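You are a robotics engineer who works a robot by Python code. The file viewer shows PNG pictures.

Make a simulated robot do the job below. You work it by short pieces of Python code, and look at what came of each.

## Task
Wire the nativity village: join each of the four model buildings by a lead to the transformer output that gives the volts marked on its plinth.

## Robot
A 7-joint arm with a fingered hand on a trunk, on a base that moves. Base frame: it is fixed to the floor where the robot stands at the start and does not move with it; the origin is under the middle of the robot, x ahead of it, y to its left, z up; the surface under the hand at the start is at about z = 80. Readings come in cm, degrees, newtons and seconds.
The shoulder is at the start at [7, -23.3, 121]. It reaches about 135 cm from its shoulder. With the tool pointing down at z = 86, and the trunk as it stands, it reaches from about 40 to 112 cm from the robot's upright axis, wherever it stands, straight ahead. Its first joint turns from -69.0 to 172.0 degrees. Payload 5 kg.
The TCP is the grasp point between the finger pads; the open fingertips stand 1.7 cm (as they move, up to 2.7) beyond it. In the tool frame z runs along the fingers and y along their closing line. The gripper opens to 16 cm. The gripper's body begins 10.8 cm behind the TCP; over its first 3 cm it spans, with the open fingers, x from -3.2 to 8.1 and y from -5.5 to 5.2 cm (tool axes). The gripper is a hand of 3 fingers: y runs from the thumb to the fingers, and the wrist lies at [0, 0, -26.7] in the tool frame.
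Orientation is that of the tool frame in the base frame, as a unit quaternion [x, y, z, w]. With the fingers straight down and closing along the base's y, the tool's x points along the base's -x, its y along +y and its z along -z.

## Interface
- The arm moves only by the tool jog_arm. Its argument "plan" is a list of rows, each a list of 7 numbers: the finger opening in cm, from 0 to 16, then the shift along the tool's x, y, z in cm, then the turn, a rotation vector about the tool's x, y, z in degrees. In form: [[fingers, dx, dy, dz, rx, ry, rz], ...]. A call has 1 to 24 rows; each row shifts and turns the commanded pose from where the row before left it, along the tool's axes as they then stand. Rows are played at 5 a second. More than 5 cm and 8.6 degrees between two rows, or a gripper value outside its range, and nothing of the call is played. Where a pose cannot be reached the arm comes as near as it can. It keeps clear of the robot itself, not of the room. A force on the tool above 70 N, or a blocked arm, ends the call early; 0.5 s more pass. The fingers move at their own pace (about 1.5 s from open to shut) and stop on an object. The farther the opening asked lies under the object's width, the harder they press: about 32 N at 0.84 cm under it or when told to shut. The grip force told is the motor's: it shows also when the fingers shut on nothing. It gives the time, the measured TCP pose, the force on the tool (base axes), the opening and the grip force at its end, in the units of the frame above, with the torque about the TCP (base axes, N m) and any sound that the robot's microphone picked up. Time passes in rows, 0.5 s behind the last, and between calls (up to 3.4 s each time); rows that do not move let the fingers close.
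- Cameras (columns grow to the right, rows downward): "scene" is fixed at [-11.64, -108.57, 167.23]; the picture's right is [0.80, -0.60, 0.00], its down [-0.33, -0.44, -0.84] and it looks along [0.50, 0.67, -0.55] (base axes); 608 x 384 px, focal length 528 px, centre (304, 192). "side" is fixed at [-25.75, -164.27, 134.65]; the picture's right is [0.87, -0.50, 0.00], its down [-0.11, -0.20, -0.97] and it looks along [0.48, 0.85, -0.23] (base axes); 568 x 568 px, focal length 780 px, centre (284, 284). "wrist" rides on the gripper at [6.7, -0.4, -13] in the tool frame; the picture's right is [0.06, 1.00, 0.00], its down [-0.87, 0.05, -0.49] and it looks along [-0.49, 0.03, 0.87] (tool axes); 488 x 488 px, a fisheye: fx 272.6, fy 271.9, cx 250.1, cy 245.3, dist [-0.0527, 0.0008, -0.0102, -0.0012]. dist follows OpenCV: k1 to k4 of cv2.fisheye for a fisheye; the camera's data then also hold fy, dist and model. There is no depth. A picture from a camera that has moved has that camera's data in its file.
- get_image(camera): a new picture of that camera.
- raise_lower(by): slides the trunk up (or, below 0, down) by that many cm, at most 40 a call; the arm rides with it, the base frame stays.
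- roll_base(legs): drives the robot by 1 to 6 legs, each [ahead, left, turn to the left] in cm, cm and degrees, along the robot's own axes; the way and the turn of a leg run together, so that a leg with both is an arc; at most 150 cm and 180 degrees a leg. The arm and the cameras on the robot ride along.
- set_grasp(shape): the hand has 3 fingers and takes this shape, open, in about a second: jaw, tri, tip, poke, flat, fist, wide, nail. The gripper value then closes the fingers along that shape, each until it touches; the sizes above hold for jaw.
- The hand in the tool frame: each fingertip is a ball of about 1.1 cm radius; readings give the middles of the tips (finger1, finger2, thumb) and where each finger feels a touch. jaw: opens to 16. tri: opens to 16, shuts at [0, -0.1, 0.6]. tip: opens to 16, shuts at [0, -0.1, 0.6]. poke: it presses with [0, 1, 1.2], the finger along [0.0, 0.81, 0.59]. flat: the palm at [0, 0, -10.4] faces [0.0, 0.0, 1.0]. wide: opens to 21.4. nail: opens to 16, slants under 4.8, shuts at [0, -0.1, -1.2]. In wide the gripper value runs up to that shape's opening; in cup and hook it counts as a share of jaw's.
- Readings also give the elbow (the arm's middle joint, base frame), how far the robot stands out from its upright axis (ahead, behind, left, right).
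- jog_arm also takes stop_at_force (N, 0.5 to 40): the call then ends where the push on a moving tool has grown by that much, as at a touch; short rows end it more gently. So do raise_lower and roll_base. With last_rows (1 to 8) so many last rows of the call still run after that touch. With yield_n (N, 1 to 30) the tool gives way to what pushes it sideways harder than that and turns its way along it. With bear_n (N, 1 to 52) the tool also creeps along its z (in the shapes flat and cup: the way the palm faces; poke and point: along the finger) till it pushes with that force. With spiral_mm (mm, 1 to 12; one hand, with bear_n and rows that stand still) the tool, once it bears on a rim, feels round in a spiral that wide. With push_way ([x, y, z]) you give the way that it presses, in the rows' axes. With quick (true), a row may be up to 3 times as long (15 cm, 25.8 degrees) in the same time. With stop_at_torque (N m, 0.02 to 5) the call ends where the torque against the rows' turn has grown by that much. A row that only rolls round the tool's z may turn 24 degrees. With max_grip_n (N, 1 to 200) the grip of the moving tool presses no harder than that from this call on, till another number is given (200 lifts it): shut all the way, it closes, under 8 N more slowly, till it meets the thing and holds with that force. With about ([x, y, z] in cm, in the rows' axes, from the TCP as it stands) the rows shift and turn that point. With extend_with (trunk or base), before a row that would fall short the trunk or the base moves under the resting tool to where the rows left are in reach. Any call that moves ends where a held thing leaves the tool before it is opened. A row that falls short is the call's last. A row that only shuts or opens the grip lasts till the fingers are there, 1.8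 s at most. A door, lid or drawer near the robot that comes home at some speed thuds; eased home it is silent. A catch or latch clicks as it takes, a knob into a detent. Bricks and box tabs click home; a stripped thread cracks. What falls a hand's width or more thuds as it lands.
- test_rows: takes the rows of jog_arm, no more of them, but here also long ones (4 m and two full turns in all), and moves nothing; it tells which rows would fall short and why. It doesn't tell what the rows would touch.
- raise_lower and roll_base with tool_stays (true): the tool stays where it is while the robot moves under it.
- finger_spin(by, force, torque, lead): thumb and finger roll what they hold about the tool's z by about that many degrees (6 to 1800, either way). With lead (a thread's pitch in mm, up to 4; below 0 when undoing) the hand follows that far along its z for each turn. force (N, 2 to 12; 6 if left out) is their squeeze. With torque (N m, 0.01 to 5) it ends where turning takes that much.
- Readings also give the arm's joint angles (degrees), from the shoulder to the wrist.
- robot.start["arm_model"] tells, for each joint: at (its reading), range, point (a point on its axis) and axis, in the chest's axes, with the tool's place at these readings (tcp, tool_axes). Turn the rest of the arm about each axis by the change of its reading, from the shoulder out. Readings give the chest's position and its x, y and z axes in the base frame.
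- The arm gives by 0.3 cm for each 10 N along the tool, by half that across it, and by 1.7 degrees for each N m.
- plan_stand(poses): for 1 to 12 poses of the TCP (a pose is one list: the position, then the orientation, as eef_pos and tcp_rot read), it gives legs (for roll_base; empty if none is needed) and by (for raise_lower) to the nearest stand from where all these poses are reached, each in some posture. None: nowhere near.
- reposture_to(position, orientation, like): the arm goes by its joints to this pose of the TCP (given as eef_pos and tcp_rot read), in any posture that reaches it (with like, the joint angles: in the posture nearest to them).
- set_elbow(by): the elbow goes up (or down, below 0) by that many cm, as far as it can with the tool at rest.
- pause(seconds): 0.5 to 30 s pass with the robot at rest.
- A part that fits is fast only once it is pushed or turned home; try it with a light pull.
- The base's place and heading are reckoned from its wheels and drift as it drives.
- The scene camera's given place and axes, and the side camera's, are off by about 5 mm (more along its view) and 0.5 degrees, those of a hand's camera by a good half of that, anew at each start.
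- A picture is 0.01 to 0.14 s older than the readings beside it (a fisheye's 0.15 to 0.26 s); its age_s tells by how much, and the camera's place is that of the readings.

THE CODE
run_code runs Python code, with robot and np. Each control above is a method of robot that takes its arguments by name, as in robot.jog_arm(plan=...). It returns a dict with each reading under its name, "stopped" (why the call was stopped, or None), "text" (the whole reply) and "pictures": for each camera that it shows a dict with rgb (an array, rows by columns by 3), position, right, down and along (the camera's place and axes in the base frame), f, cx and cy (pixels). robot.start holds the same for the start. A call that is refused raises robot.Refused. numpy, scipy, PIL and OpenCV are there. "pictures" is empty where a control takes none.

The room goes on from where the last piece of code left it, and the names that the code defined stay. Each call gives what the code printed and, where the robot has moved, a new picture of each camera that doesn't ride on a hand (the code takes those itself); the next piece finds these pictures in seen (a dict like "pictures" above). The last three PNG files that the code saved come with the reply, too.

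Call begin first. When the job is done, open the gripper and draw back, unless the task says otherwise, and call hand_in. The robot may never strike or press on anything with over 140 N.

Request:
begin()

```text
The code runs in /workdir/runs/start0.
t: 0.0
eef_pos: [69.49, -0.35, 113.43]
tcp_rot: [0.001, 1.0, 0.0, 0.0]
contact_force: [-0.3, 0.1, 0.7]
wrist_torque: [0.0, 0.01, -0.01]
finger_gap: 16.04
grasp_force: 0.0
shape: jaw
fingertips: [[1.44, 9.0, 0.69], [-1.56, 8.98, 0.67], [0.06, -9.21, 0.47]]
joint angles: [124.2, 21.0, -101.7, 103.7, -83.7, 30.9, 81.1]
elbow: [51.81, -39.83, 150.55]
trunk travel left (down, up): [-60.0, 34.0]
robot x, y, heading: [0.1, 0.1, 0.2]
stands out: [75.1, 28.0, 28.0, 48.3]
chest position: [0.49, -0.22, 121.0]
chest axes: [[1.0, 0.0, -0.0045], [0.0, 1.0, 0.0025], [0.0045, -0.0025, 1.0]]
at 0 s; pictures: scene, side
```

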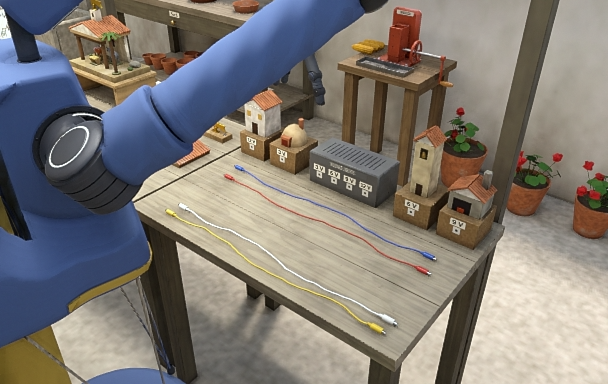

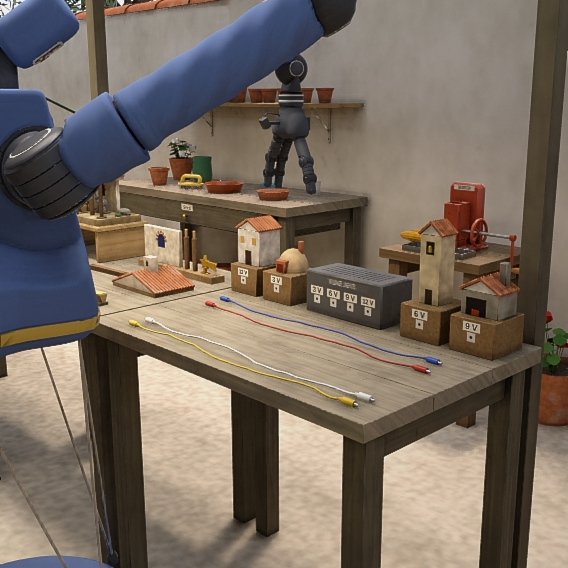

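```python
from PIL import Image
import cv2
print(robot.start.keys())
print(robot.start['arm_model'])
r=robot.get_image(camera='wrist')
print(r['text'])
p=r['pictures']['wrist']
print({k:v for k,v in p.items() if k!='rgb'})
Image.fromarray(p['rgb']).resize((976,976),Image.LANCZOS).save('w.png')
S=robot.start['pictures']
for c in S: print(c,{k:v for k,v in S[c].items() if k!='rgb'})
Image.fromarray(S['scene']['rgb'][70:350,140:520]).resize((1520,1120),Image.LANCZOS).save('a.png')
Image.fromarray(S['side']['rgb'][200:440,110:550]).resize((1760,960),Image.LANCZOS).save('b.png')
```

```text
dict_keys(['stopped', 'text', 't', 'eef_pos', 'tcp_rot', 'contact_force', 'wrist_torque', 'finger_gap', 'grasp_force', 'shape', 'fingertips', 'joint angles', 'elbow', 'trunk travel left (down, up)', 'robot x, y, heading', 'stands out', 'chest position', 'chest axes', 'pictures', 'arm_model'])
{'at': [124.23, 21.02, -101.69, 103.66, -83.71, 30.94, 81.07], 'range': [[-66.0, 170.0], [-23.0, 147.0], [-147.0, 147.0], [2.0, 144.0], [-84.0, 84.0], [-115.0, 115.0], [-172.0, 172.0]], 'point': [[6.45, -14.22, 0.12], [6.45, -23.01, 0.14], [19.42, -29.03, 9.06], [51.19, -39.63, 29.99], [63.32, 1.13, 27.87], [68.17, 0.35, 19.83], [68.21, 0.32, 14.33]], 'axis': [[0.0, -1.0, 0.0025], [0.5663, -0.0021, -0.8242], [0.7694, -0.3573, 0.5295], [-0.4946, 0.1913, 0.8478], [0.8431, -0.1312, 0.5215], [0.1556, 0.9878, -0.003], [0.0081, -0.0043, -1.0]], 'slides': [False, False, False, False, False, False, False], 'tcp': [68.38, 0.23, -6.84], 'tool_axes': [[-1.0, 0.0004, -0.0081], [0.0004, 1.0, -0.0043], [0.0081, -0.0043, -1.0]]}
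taken
{'position': array([ 62.74,  -0.81, 126.27]), 'right': array([-0.0619,  0.9981,  0.001 ]), 'down': array([0.8703, 0.0535, 0.4896]), 'along': array([ 0.4886,  0.0311, -0.872 ]), 'f': 272.6, 'cx': 250.1, 'cy': 245.3, 'fy': 271.9, 'dist': array([-0.0527,  0.0008, -0.0102, -0.0012]), 'model': 'fisheye', 'age_s': 0.163}
scene {'position': array([ -11.64, -108.57,  167.23]), 'right': array([ 0.7987, -0.6017,  0.    ]), 'down': array([-0.3296, -0.4375, -0.8367]), 'along': array([ 0.5034,  0.6683, -0.5477]), 'f': 527.5, 'cx': 304.0, 'cy': 192.0, 'age_s': 0.041}
wrist {'position': array([ 62.74,  -0.81, 126.27]), 'right': array([-0.0619,  0.9981,  0.001 ]), 'down': array([0.8703, 0.0535, 0.4896]), 'along': array([ 0.4886,  0.0311, -0.872 ]), 'f': 272.6, 'cx': 250.1, 'cy': 245.3, 'fy': 271.9, 'dist': array([-0.0527,  0.0008, -0.0102, -0.0012]), 'model': 'fisheye', 'age_s': 0.163}
side {'position': array([ -25.75, -164.27,  134.65]), 'right': array([ 0.8684, -0.4959,  0.    ]), 'down': array([-0.1136, -0.1989, -0.9734]), 'along': array([ 0.4827,  0.8453, -0.2291]), 'f': 780.3, 'cx': 284.0, 'cy': 284.0, 'age_s': 0.051}
at 0 s; pictures: w.png, a.png, b.png
```

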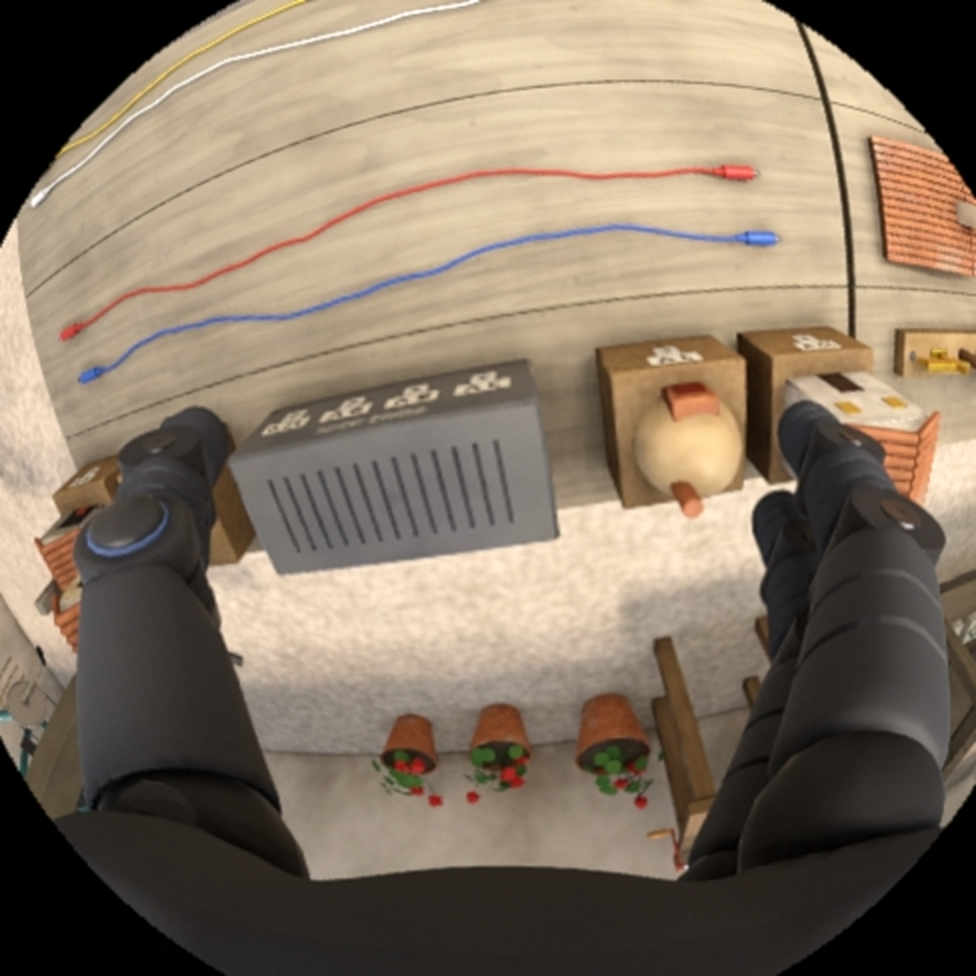

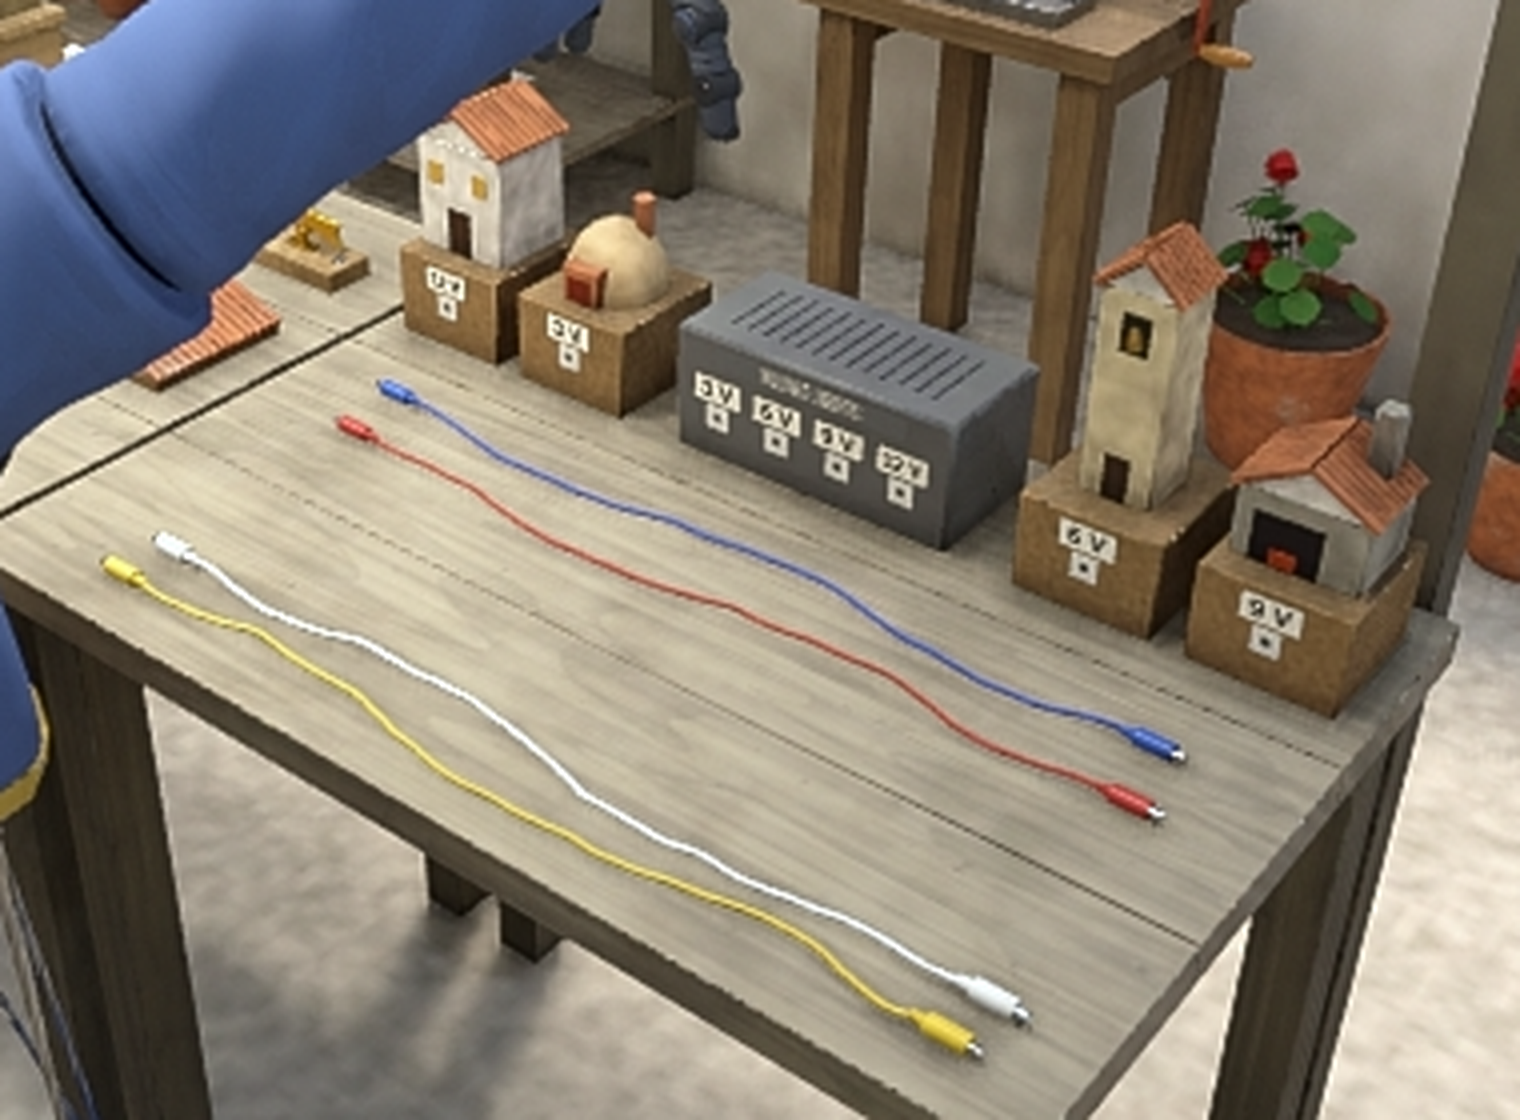

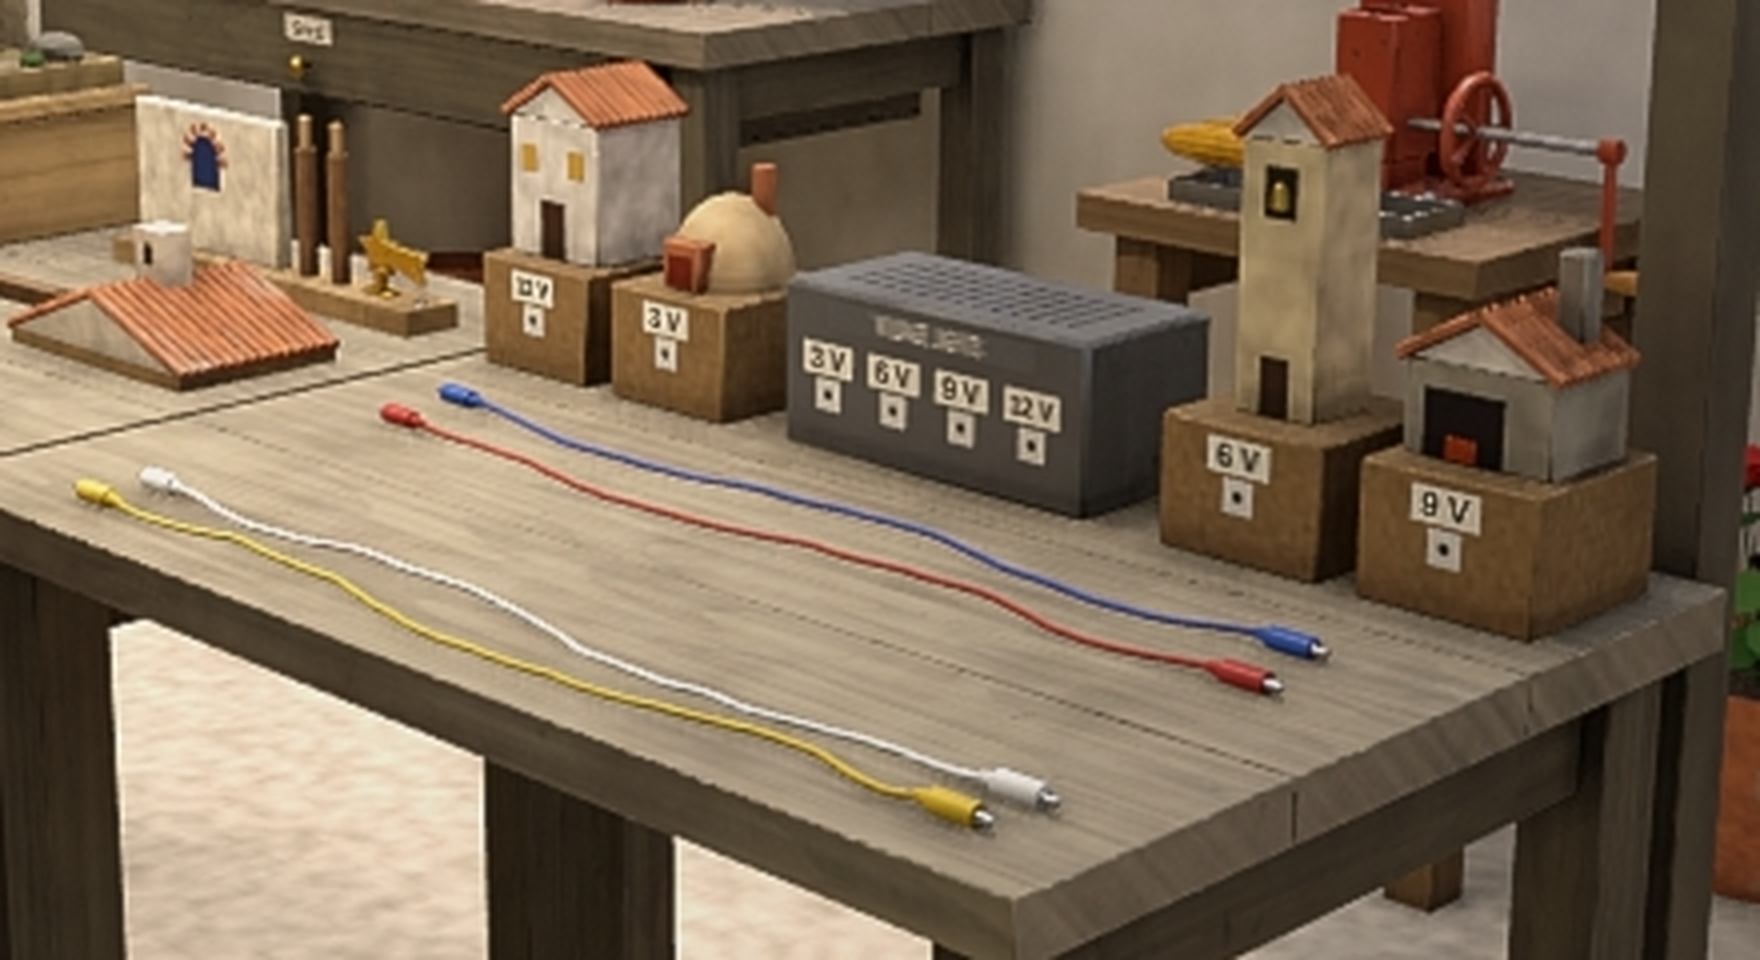

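```python
from scipy.spatial.transform import Rotation as Rot
np.set_printoptions(precision=2,suppress=True,linewidth=150)
def ray(p,u,v):
    if p.get('model')=='fisheye':
        K=np.array([[p['f'],0,p['cx']],[0,p['fy'],p['cy']],[0,0,1]])
        x=(u-p['cx'])/p['f'];y=(v-p['cy'])/p['fy']
        td=np.hypot(x,y);th=td;k=p['dist']
        for i in range(20):
            th=td/(1+k[0]*th**2+k[1]*th**4+k[2]*th**6+k[3]*th**8)
        s=np.sin(th)/max(td,1e-9)
        d=p['right']*x*s+p['down']*y*s+p['along']*np.cos(th)
    else:
        d=p['right']*(u-p['cx'])/p['f']+p['down']*(v-p['cy'])/p['f']+p['along']
    return np.array(p['position'],float),d/np.linalg.norm(d)
def proj(p,X):
    d=np.array(X,float)-p['position']
    x,y,z=d@p['right'],d@p['down'],d@p['along']
    if p.get('model')=='fisheye':
        rr=np.hypot(x,y);th=np.arctan2(rr,z);k=p['dist']
        td=th*(1+k[0]*th**2+k[1]*th**4+k[2]*th**6+k[3]*th**8)
        return np.array([p['cx']+p['f']*td*x/max(rr,1e-9),p['cy']+p['fy']*td*y/max(rr,1e-9)])
    return np.array([p['cx']+p['f']*x/z,p['cy']+p['f']*y/z])
def onz(p,u,v,z):
    o,d=ray(p,u,v);return o+d*(z-o[2])/d[2]
def tri(rays):
    A=np.zeros((3,3));b=np.zeros(3)
    for o,d in rays:
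        M=np.eye(3)-np.outer(d,d);A+=M;b+=M@o
    X=np.linalg.solve(A,b)
    return X,np.array([np.linalg.norm(np.cross(X-o,d)) for o,d in rays])
W0=p
def sc(u,v): return ray(S['scene'],140+(u+.5)/4-.5,70+(v+.5)/4-.5)
def sd(u,v): return ray(S['side'],110+(u+.5)/4-.5,200+(v+.5)/4-.5)
def wr(u,v): return ray(W0,(u+.5)/2-.5,(v+.5)/2-.5)
pts={'blueL':[sc(395,392),sd(458,396),wr(761,238)],
'redL':[sc(354,428),sd(398,415),wr(738,172)],
'blueR':[sc(1153,744),sd(1288,641),wr(91,374)],
'redR':[sc(1130,801),sd(1242,677),wr(70,331)],
'whiteL':[sc(172,546),sd(157,479)],
'yellowL':[sc(121,569),sd(93,492)],
'whiteR':[sc(992,997),sd(1014,788),wr(39,198)],
'yellowR':[sc(945,1032),sd(950,806)],
'h12':[sc(447,307),sd(533,320),wr(812,337)],
'o3':[sc(569,356),sd(666,353),wr(672,348)],
't3':[sc(718,417),sd(828,394),wr(482,375)],
't6':[sc(777,441),sd(893,411),wr(414,388)],
't9':[sc(838,466),sd(960,428),wr(349,401)],
't12':[sc(901,492),sd(1031,446),wr(291,414)],
'b6':[sc(1084,568),sd(1237,497)],
'f9':[sc(1265,642),sd(1443,549)]}
for k,v in pts.items(): print(k,*tri(v))
```

```text
blueL [60.84 21.61 81.51] [1.46 1.23 0.34]
redL [55.22 18.71 81.57] [1.37 1.16 0.34]
blueR [ 76.16 -45.43  81.32] [1.11 1.42 0.37]
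redR [ 70.79 -48.32  81.31] [0.99 1.31 0.36]
whiteL [34.59  7.83 83.67] [0.68 0.68]
yellowL [30.6   7.64 83.5 ] [0.63 0.63]
whiteR [ 52.55 -54.78  81.36] [0.85 0.98 0.2 ]
yellowR [ 48.15 -55.9   82.11] [0.88 0.88]
h12 [68.72 26.24 84.96] [1.55 1.35 0.55]
o3 [71.95 13.12 84.92] [1.4  1.41 0.47]
t3 [75.48 -1.75 84.95] [1.31 1.35 0.29]
t6 [76.86 -7.15 84.9 ] [1.27 1.34 0.27]
t9 [ 78.14 -12.63  84.92] [1.25 1.32 0.24]
t12 [ 79.48 -18.03  84.89] [1.24 1.35 0.24]
b6 [ 81.56 -34.23  85.96] [1.27 1.27]
f9 [ 85.23 -46.59  85.64] [1.32 1.32]
at 0 s; pictures: none, as the robot has not moved
```

```python
last=robot.start
def upd(r):
    global last
    if 'eef_pos' in r: last=r
    return r
def pose():
    return np.array(last['eef_pos'],float),Rot.from_quat(last['tcp_rot'])
def brief(r=None):
    r=r or last
    print('t',r['t'],'pos',r['eef_pos'],'ypr',ypr(Rot.from_quat(r['tcp_rot'])),'F',r['contact_force'],'gap',r['finger_gap'],'gf',r['grasp_force'],'stop',r['stopped'])
R0=Rot.from_quat([0,1,0,0])
def ori(yaw,tilt,roll=0):
    # yaw: heading of tool -x; tilt: fingers lean forward along heading; roll about heading
    return Rot.from_euler('z',yaw,degrees=True)*Rot.from_euler('x',roll,degrees=True)*Rot.from_euler('y',-tilt,degrees=True)*R0
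def ypr(R):
    e=(R*R0.inv()).as_euler('ZXY',degrees=True); return np.array([e[0],-e[2],e[1]])
def rows_to(P,R,g,step=4.0,ang=7.0,start=None,n=None):
    P0,Ra=start or pose()
    P=np.array(P,float)
    rv=(Ra.inv()*R).as_rotvec()
    if n is None: n=int(max(1,np.ceil(np.linalg.norm(P-P0)/step),np.ceil(np.degrees(np.linalg.norm(rv))/ang)))
    rows=[]
    for i in range(n):
        Ri=Ra*Rot.from_rotvec(rv*i/n)
        d=Ri.inv().apply((P-P0)/n)
        rows.append([float(g),*map(float,d),*map(float,np.degrees(rv/n))])
    return rows
G=16
def go(P,R=None,g=None,step=4.0,ang=7.0,quiet=False,**kw):
    global G
    if g is not None: G=g
    if R is None: R=pose()[1]
    rows=rows_to(P,R,G,step,ang)
    for i in range(0,len(rows),24):
        r=upd(robot.jog_arm(plan=rows[i:i+24],**kw))
        if r['stopped']: break
    if not quiet: brief(r)
    return r
def grip(g,n=1,**kw):
    global G
    G=g
    r=upd(robot.jog_arm(plan=[[g,0,0,0,0,0,0]]*n,**kw));return r
def snap(name=None,scale=2,cam='wrist'):
    r=robot.get_image(camera=cam);p=r['pictures'][cam]
    p['tcp']=pose()
    if name:
        h,w=p['rgb'].shape[:2]
        Image.fromarray(p['rgb']).resize((w*scale,h*scale),Image.LANCZOS).save(name)
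    return p
def crop(p,u,v,hw,scale,hh=None):
    hh=hh or hw
    u=int(round(u));v=int(round(v))
    im=Image.fromarray(p['rgb']).crop((u-hw,v-hh,u+hw,v+hh)).resize((2*hw*scale,2*hh*scale),Image.BICUBIC)
    return im
def tile(ims,name,cols=None):
    cols=cols or len(ims)
    w=max(i.width for i in ims);h=max(i.height for i in ims)
    T=Image.new('RGB',(w*cols,h*((len(ims)+cols-1)//cols)))
    for k,i in enumerate(ims): T.paste(i,((k%cols)*w,(k//cols)*h))
    T.save(name)
ims=[];ims2=[]
for sh in ['tri','tip','nail']:
    r=upd(robot.set_grasp(shape=sh))
    for g in [3,1.3]:
        r=grip(g,2); print(sh,g,r['finger_gap'],r['fingertips'])
        p=snap(); ims.append(Image.fromarray(p['rgb']))
        q=snap(cam='side'); ims2.append(crop(q,290,130,70,3,80))
print(r['text'])
tile(ims,'a.png',2);tile(ims2,'b.png',2)
```

```text
tri 3 2.95 [[1.52, 2.45, 0.65], [-1.54, 2.52, 0.69], [0.1, -2.7, 0.45]]
tri 1.3 1.3 [[1.53, 1.57, 0.61], [-1.55, 1.51, 0.6], [0.01, -1.65, 0.39]]
tip 3 2.9 [[1.5, 2.59, 0.59], [-1.51, 2.48, 0.6], [-0.02, -2.71, 0.54]]
tip 1.3 1.05 [[1.5, 1.64, 0.73], [-1.43, 1.67, 0.69], [0.07, -1.77, 0.46]]
nail 3 3.1 [[1.5, 2.62, -1.23], [-1.48, 2.56, -1.18], [0.0, -2.73, -1.32]]
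nail 1.3 1.18 [[1.47, 1.69, -1.08], [-1.51, 1.7, -1.14], [-0.04, -1.89, -1.29]]
t: 16.1
eef_pos: [69.36, -0.26, 113.49]
tcp_rot: [0.001, 1.0, 0.001, 0.0]
contact_force: [0.5, 0.2, 0.3]
mean force: [0.05, 0.18, -0.09]
wrist_torque: [0.0, -0.01, 0.04]
finger_gap: 1.18
grasp_force: 0.1
shape: nail
fingertips: [[1.47, 1.69, -1.08], [-1.51, 1.7, -1.14], [-0.04, -1.89, -1.29]]
joint angles: [124.3, 21.0, -101.5, 103.7, -83.8, 31.1, 81.2]
elbow: [51.62, -39.94, 150.28]
joints allow a turn about the tool's z of: [90.0, -260.0]
trunk travel left (down, up): [-60.0, 34.0]
robot x, y, heading: [0.1, 0.1, 0.2]
stands out: [75.0, 28.0, 28.0, 48.3]
chest position: [0.49, -0.22, 121.0]
chest axes: [[1.0, 0.0, -0.0045], [0.0, 1.0, 0.0026], [0.0045, -0.0026, 1.0]]
at 16 s; pictures: scene, side, a.png, b.png
```

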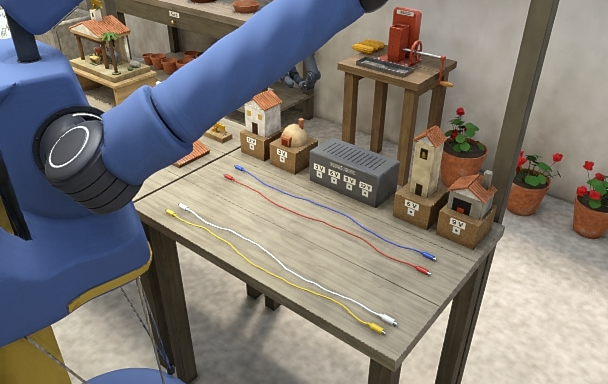

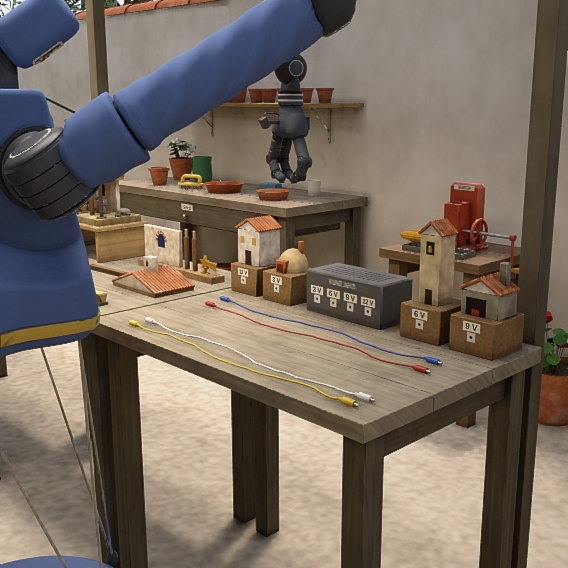

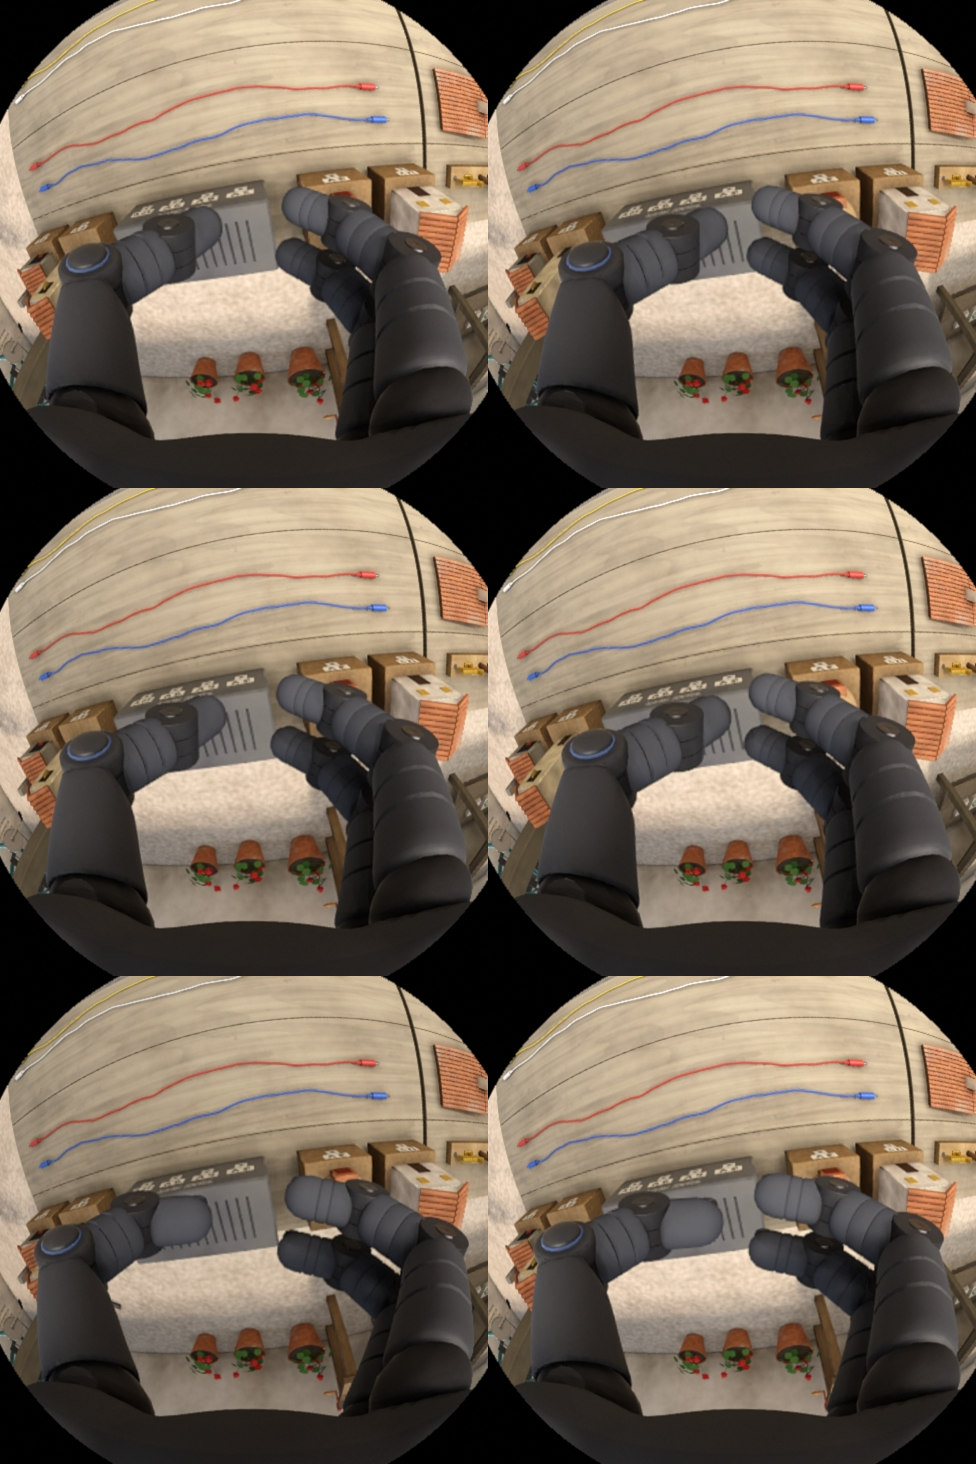

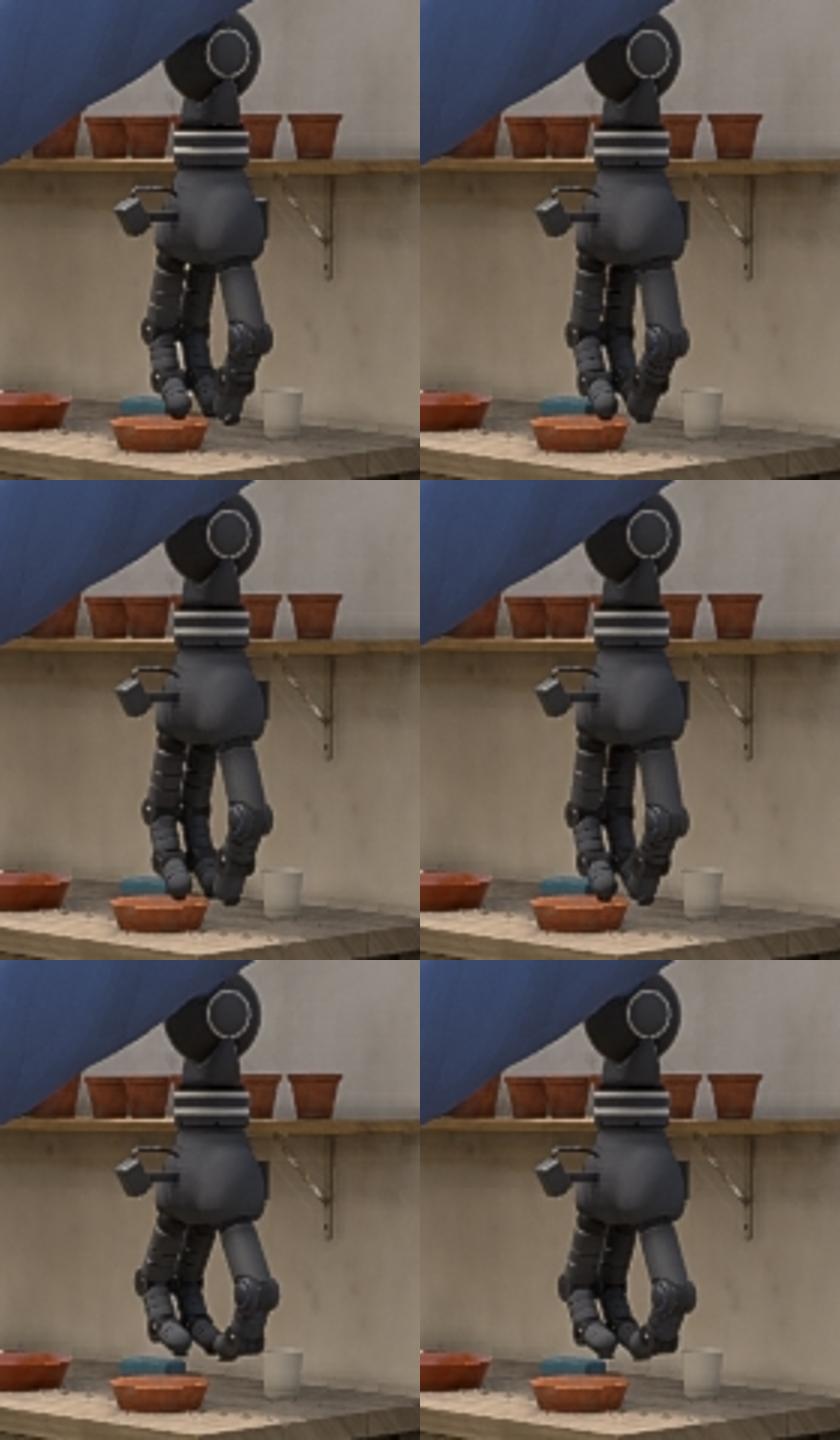

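```python
r=upd(robot.set_grasp(shape='jaw'));G=16
PSI=13.8
e1=np.array([np.cos(np.radians(PSI)),np.sin(np.radians(PSI)),0]);e2=np.array([-e1[1],e1[0],0]);ez=np.array([0,0,1.])
SK={'h12':[68.72,26.24,84.96],'o3':[71.95,13.12,84.92],'t3':[75.48,-1.75,84.95],'t6':[76.86,-7.15,84.9],'t9':[78.14,-12.63,84.92],'t12':[79.48,-18.03,84.89],'b6':[82.6,-34.5,84.9],'f9':[86,-46.8,84.9]}
SK={k:np.array(v) for k,v in SK.items()}
P=(SK['t6']+SK['t9'])/2-e1*12+ez*8
R=ori(PSI,30)
print(robot.test_rows(plan=rows_to(P,R,16))['text'])
```

```text
every row is in reach
fingertips at the last pose, as now bent (base frame): [[62.7, -4.5, 91.6], [65.3, -3.9, 93.1], [68.2, -21.5, 92.5]]
at 17 s; pictures: scene, side
```

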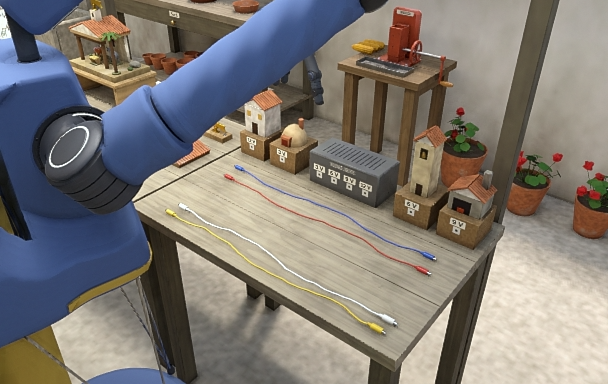

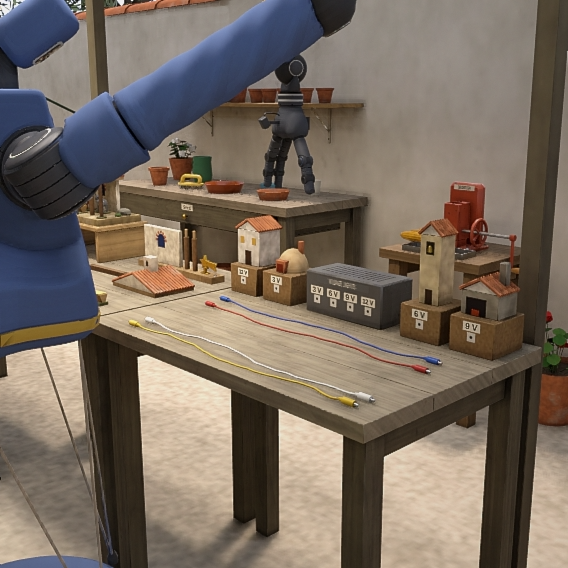

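```python
r=go(P,R);print(r['text'])
r=upd(robot.pause(seconds=0.5))
V=[snap('w.png')]
```

```text
t 18.9 pos [65.54, -12.65, 93.01] ypr [13.9  29.89 -0.03] F [-0.2, 0.8, 0.0] gap 16.0 gf 0.0 stop None
t: 18.9
eef_pos: [65.54, -12.65, 93.01]
tcp_rot: [-0.117, 0.959, 0.031, 0.256]
contact_force: [-0.2, 0.8, 0.0]
wrist_torque: [-0.03, -0.01, 0.0]
finger_gap: 16.0
grasp_force: 0.0
shape: jaw
fingertips: [[1.49, 9.06, 0.6], [-1.46, 9.12, 0.61], [0.03, -9.27, 0.49]]
joint angles: [116.6, 39.4, -116.3, 137.3, -64.6, -22.2, 80.1]
elbow: [48.34, -56.52, 140.12]
joints allow a turn about the tool's z of: [90.0, -250.0]
trunk travel left (down, up): [-60.0, 34.0]
robot x, y, heading: [0.1, 0.1, 0.2]
stands out: [69.8, 28.0, 28.0, 66.3]
chest position: [0.47, -0.53, 121.02]
chest axes: [[1.0, 0.0002, -0.004], [-0.0002, 1.0, 0.0045], [0.004, -0.0045, 1.0]]
at 19 s; pictures: scene, side, w.png
```

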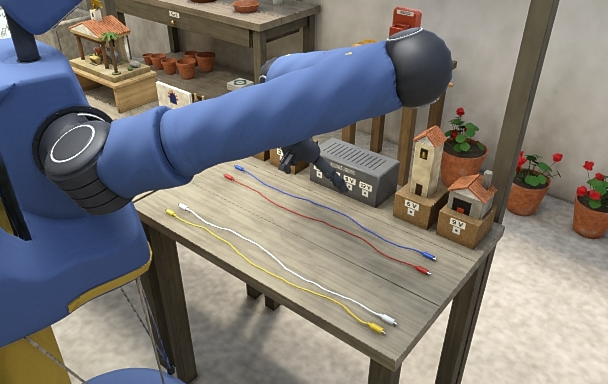

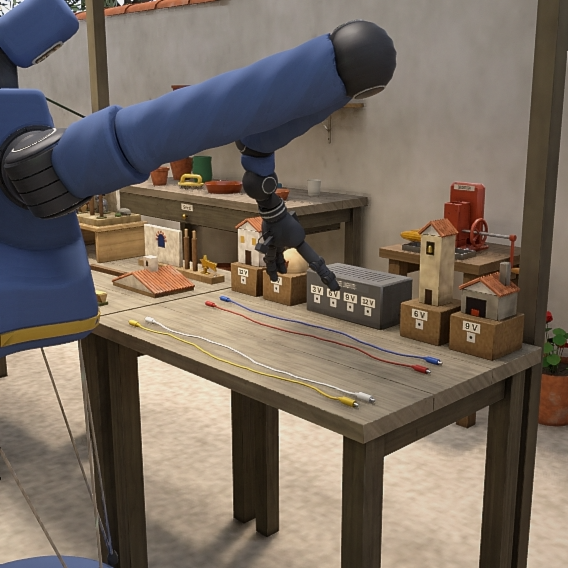

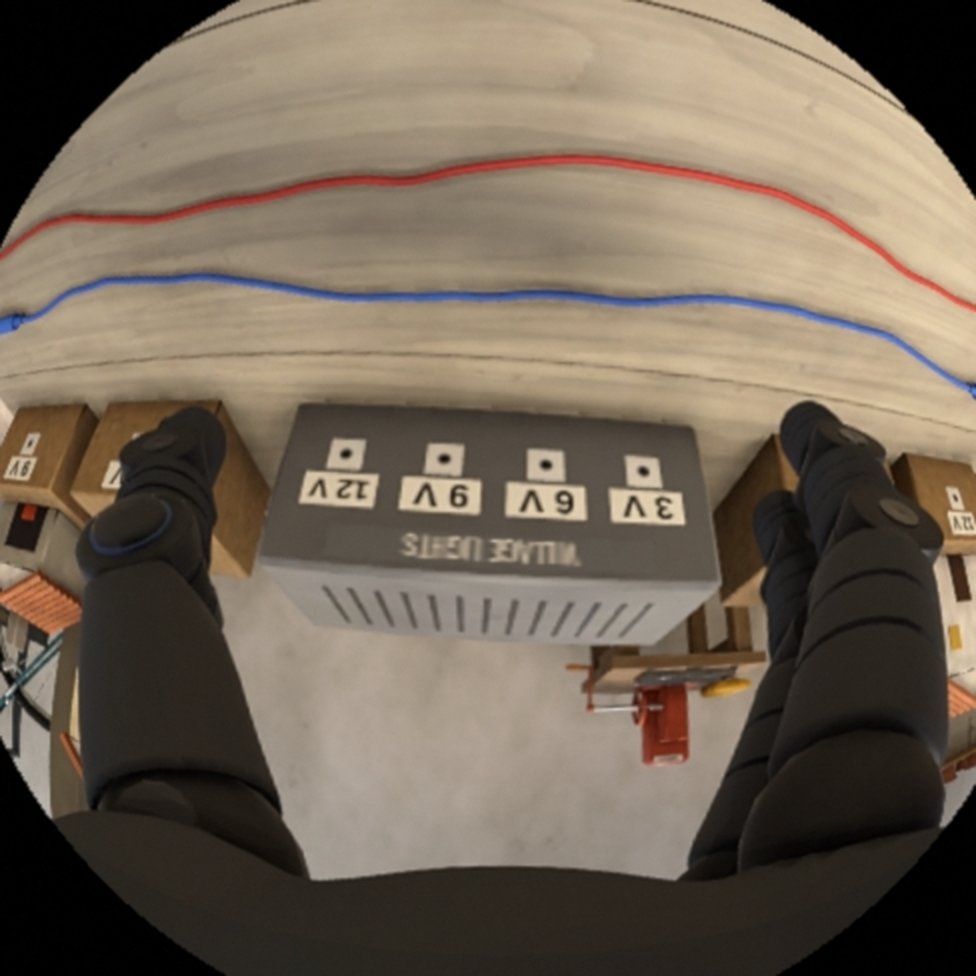

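```python
def look(P,R,g=None):
    r=go(P,R,g);upd(robot.pause(seconds=0.5));p=snap();V.append(p);return p
C=(SK['t6']+SK['t9'])/2
look(C-e1*6+ez*3,ori(PSI,45))
look(C-e1*8+ez*3+e2*3,ori(PSI-25,25))
look(C-e1*8+ez*3-e2*3,ori(PSI+25,25))
look(C-e1*7+ez*2,ori(PSI,10))
C2=(SK['b6']+SK['f9'])/2
look(C2-e1*12+ez*5,ori(PSI,30))
look(SK['f9']-e1*7+ez*2,ori(PSI,40))
look(SK['b6']-e1*7+ez*2,ori(PSI,40))
C3=(SK['h12']+SK['o3'])/2
look(C3-e1*12+ez*5,ori(PSI,30))
look(SK['o3']-e1*7+ez*2,ori(PSI,40))
look(SK['h12']-e1*7+ez*2,ori(PSI,40))
tile([Image.fromarray(p['rgb']) for p in V],'a.png',4)
print(last['text'])
```

```text
t 20.5 pos [71.64, -11.46, 87.95] ypr [14.02 44.65 -0.04] F [-0.2, 0.2, 0.2] gap 16.0 gf 0.1 stop None
t 22.6 pos [69.37, -8.93, 87.83] ypr [-11.64  25.3    0.03] F [-0.3, 0.6, -0.1] gap 16.0 gf 0.2 stop None
t 25.2 pos [70.37, -14.59, 87.83] ypr [39.17 25.06  0.16] F [-0.7, 0.2, -0.5] gap 16.0 gf 0.0 stop None
t 27.1 pos [70.66, -11.51, 87.02] ypr [13.73 10.29  0.03] F [0.0, 1.3, -0.7] gap 16.0 gf 0.1 stop None
t 29.8 pos [72.64, -43.68, 89.98] ypr [14.07 29.91  0.16] F [0.3, 0.7, -1.0] gap 16.0 gf 0.2 stop None
t 31.9 pos [79.36, -48.52, 86.82] ypr [13.95 40.05  0.05] F [0.0, 0.4, 0.6] gap 16.0 gf 0.1 stop None
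t 33.8 pos [76.1, -35.82, 87.02] ypr [13.8  40.04 -0.02] F [-0.1, 0.3, 0.8] gap 16.0 gf 0.1 stop None
t 38.0 pos [58.43, 16.67, 89.69] ypr [13.69 30.26 -0.01] F [0.0, 0.8, -0.1] gap 16.0 gf 0.0 stop None
t 39.6 pos [65.29, 11.36, 86.99] ypr [13.81 39.32  0.07] F [0.5, -0.1, 0.6] gap 16.0 gf 0.0 stop None
t 41.9 pos [61.61, 24.55, 87.15] ypr [14.03 40.33  0.23] F [0.1, -1.1, 0.0] gap 16.0 gf 0.0 stop None
t: 42.4
eef_pos: [61.6, 24.54, 87.14]
tcp_rot: [-0.114, 0.932, 0.044, 0.342]
contact_force: [0.0, -0.1, 0.0]
mean force: [0.44, 0.25, -0.45]
wrist_torque: [0.03, -0.02, 0.0]
finger_gap: 16.0
grasp_force: 0.1
shape: jaw
fingertips: [[1.49, 9.06, 0.6], [-1.46, 9.12, 0.61], [0.03, -9.27, 0.49]]
joint angles: [112.7, -11.2, -115.1, 119.4, -71.3, -30.9, 117.4]
elbow: [57.8, -9.07, 141.21]
trunk travel left (down, up): [-60.5, 33.5]
robot x, y, heading: [0.1, 0.1, 0.2]
stands out: [68.2, 28.0, 35.2, 31.5]
chest position: [0.5, -0.05, 121.45]
chest axes: [[1.0, 0.0, -0.0041], [0.0, 1.0, 0.0005], [0.0041, -0.0005, 1.0]]
at 42 s; pictures: scene, side, a.png
```

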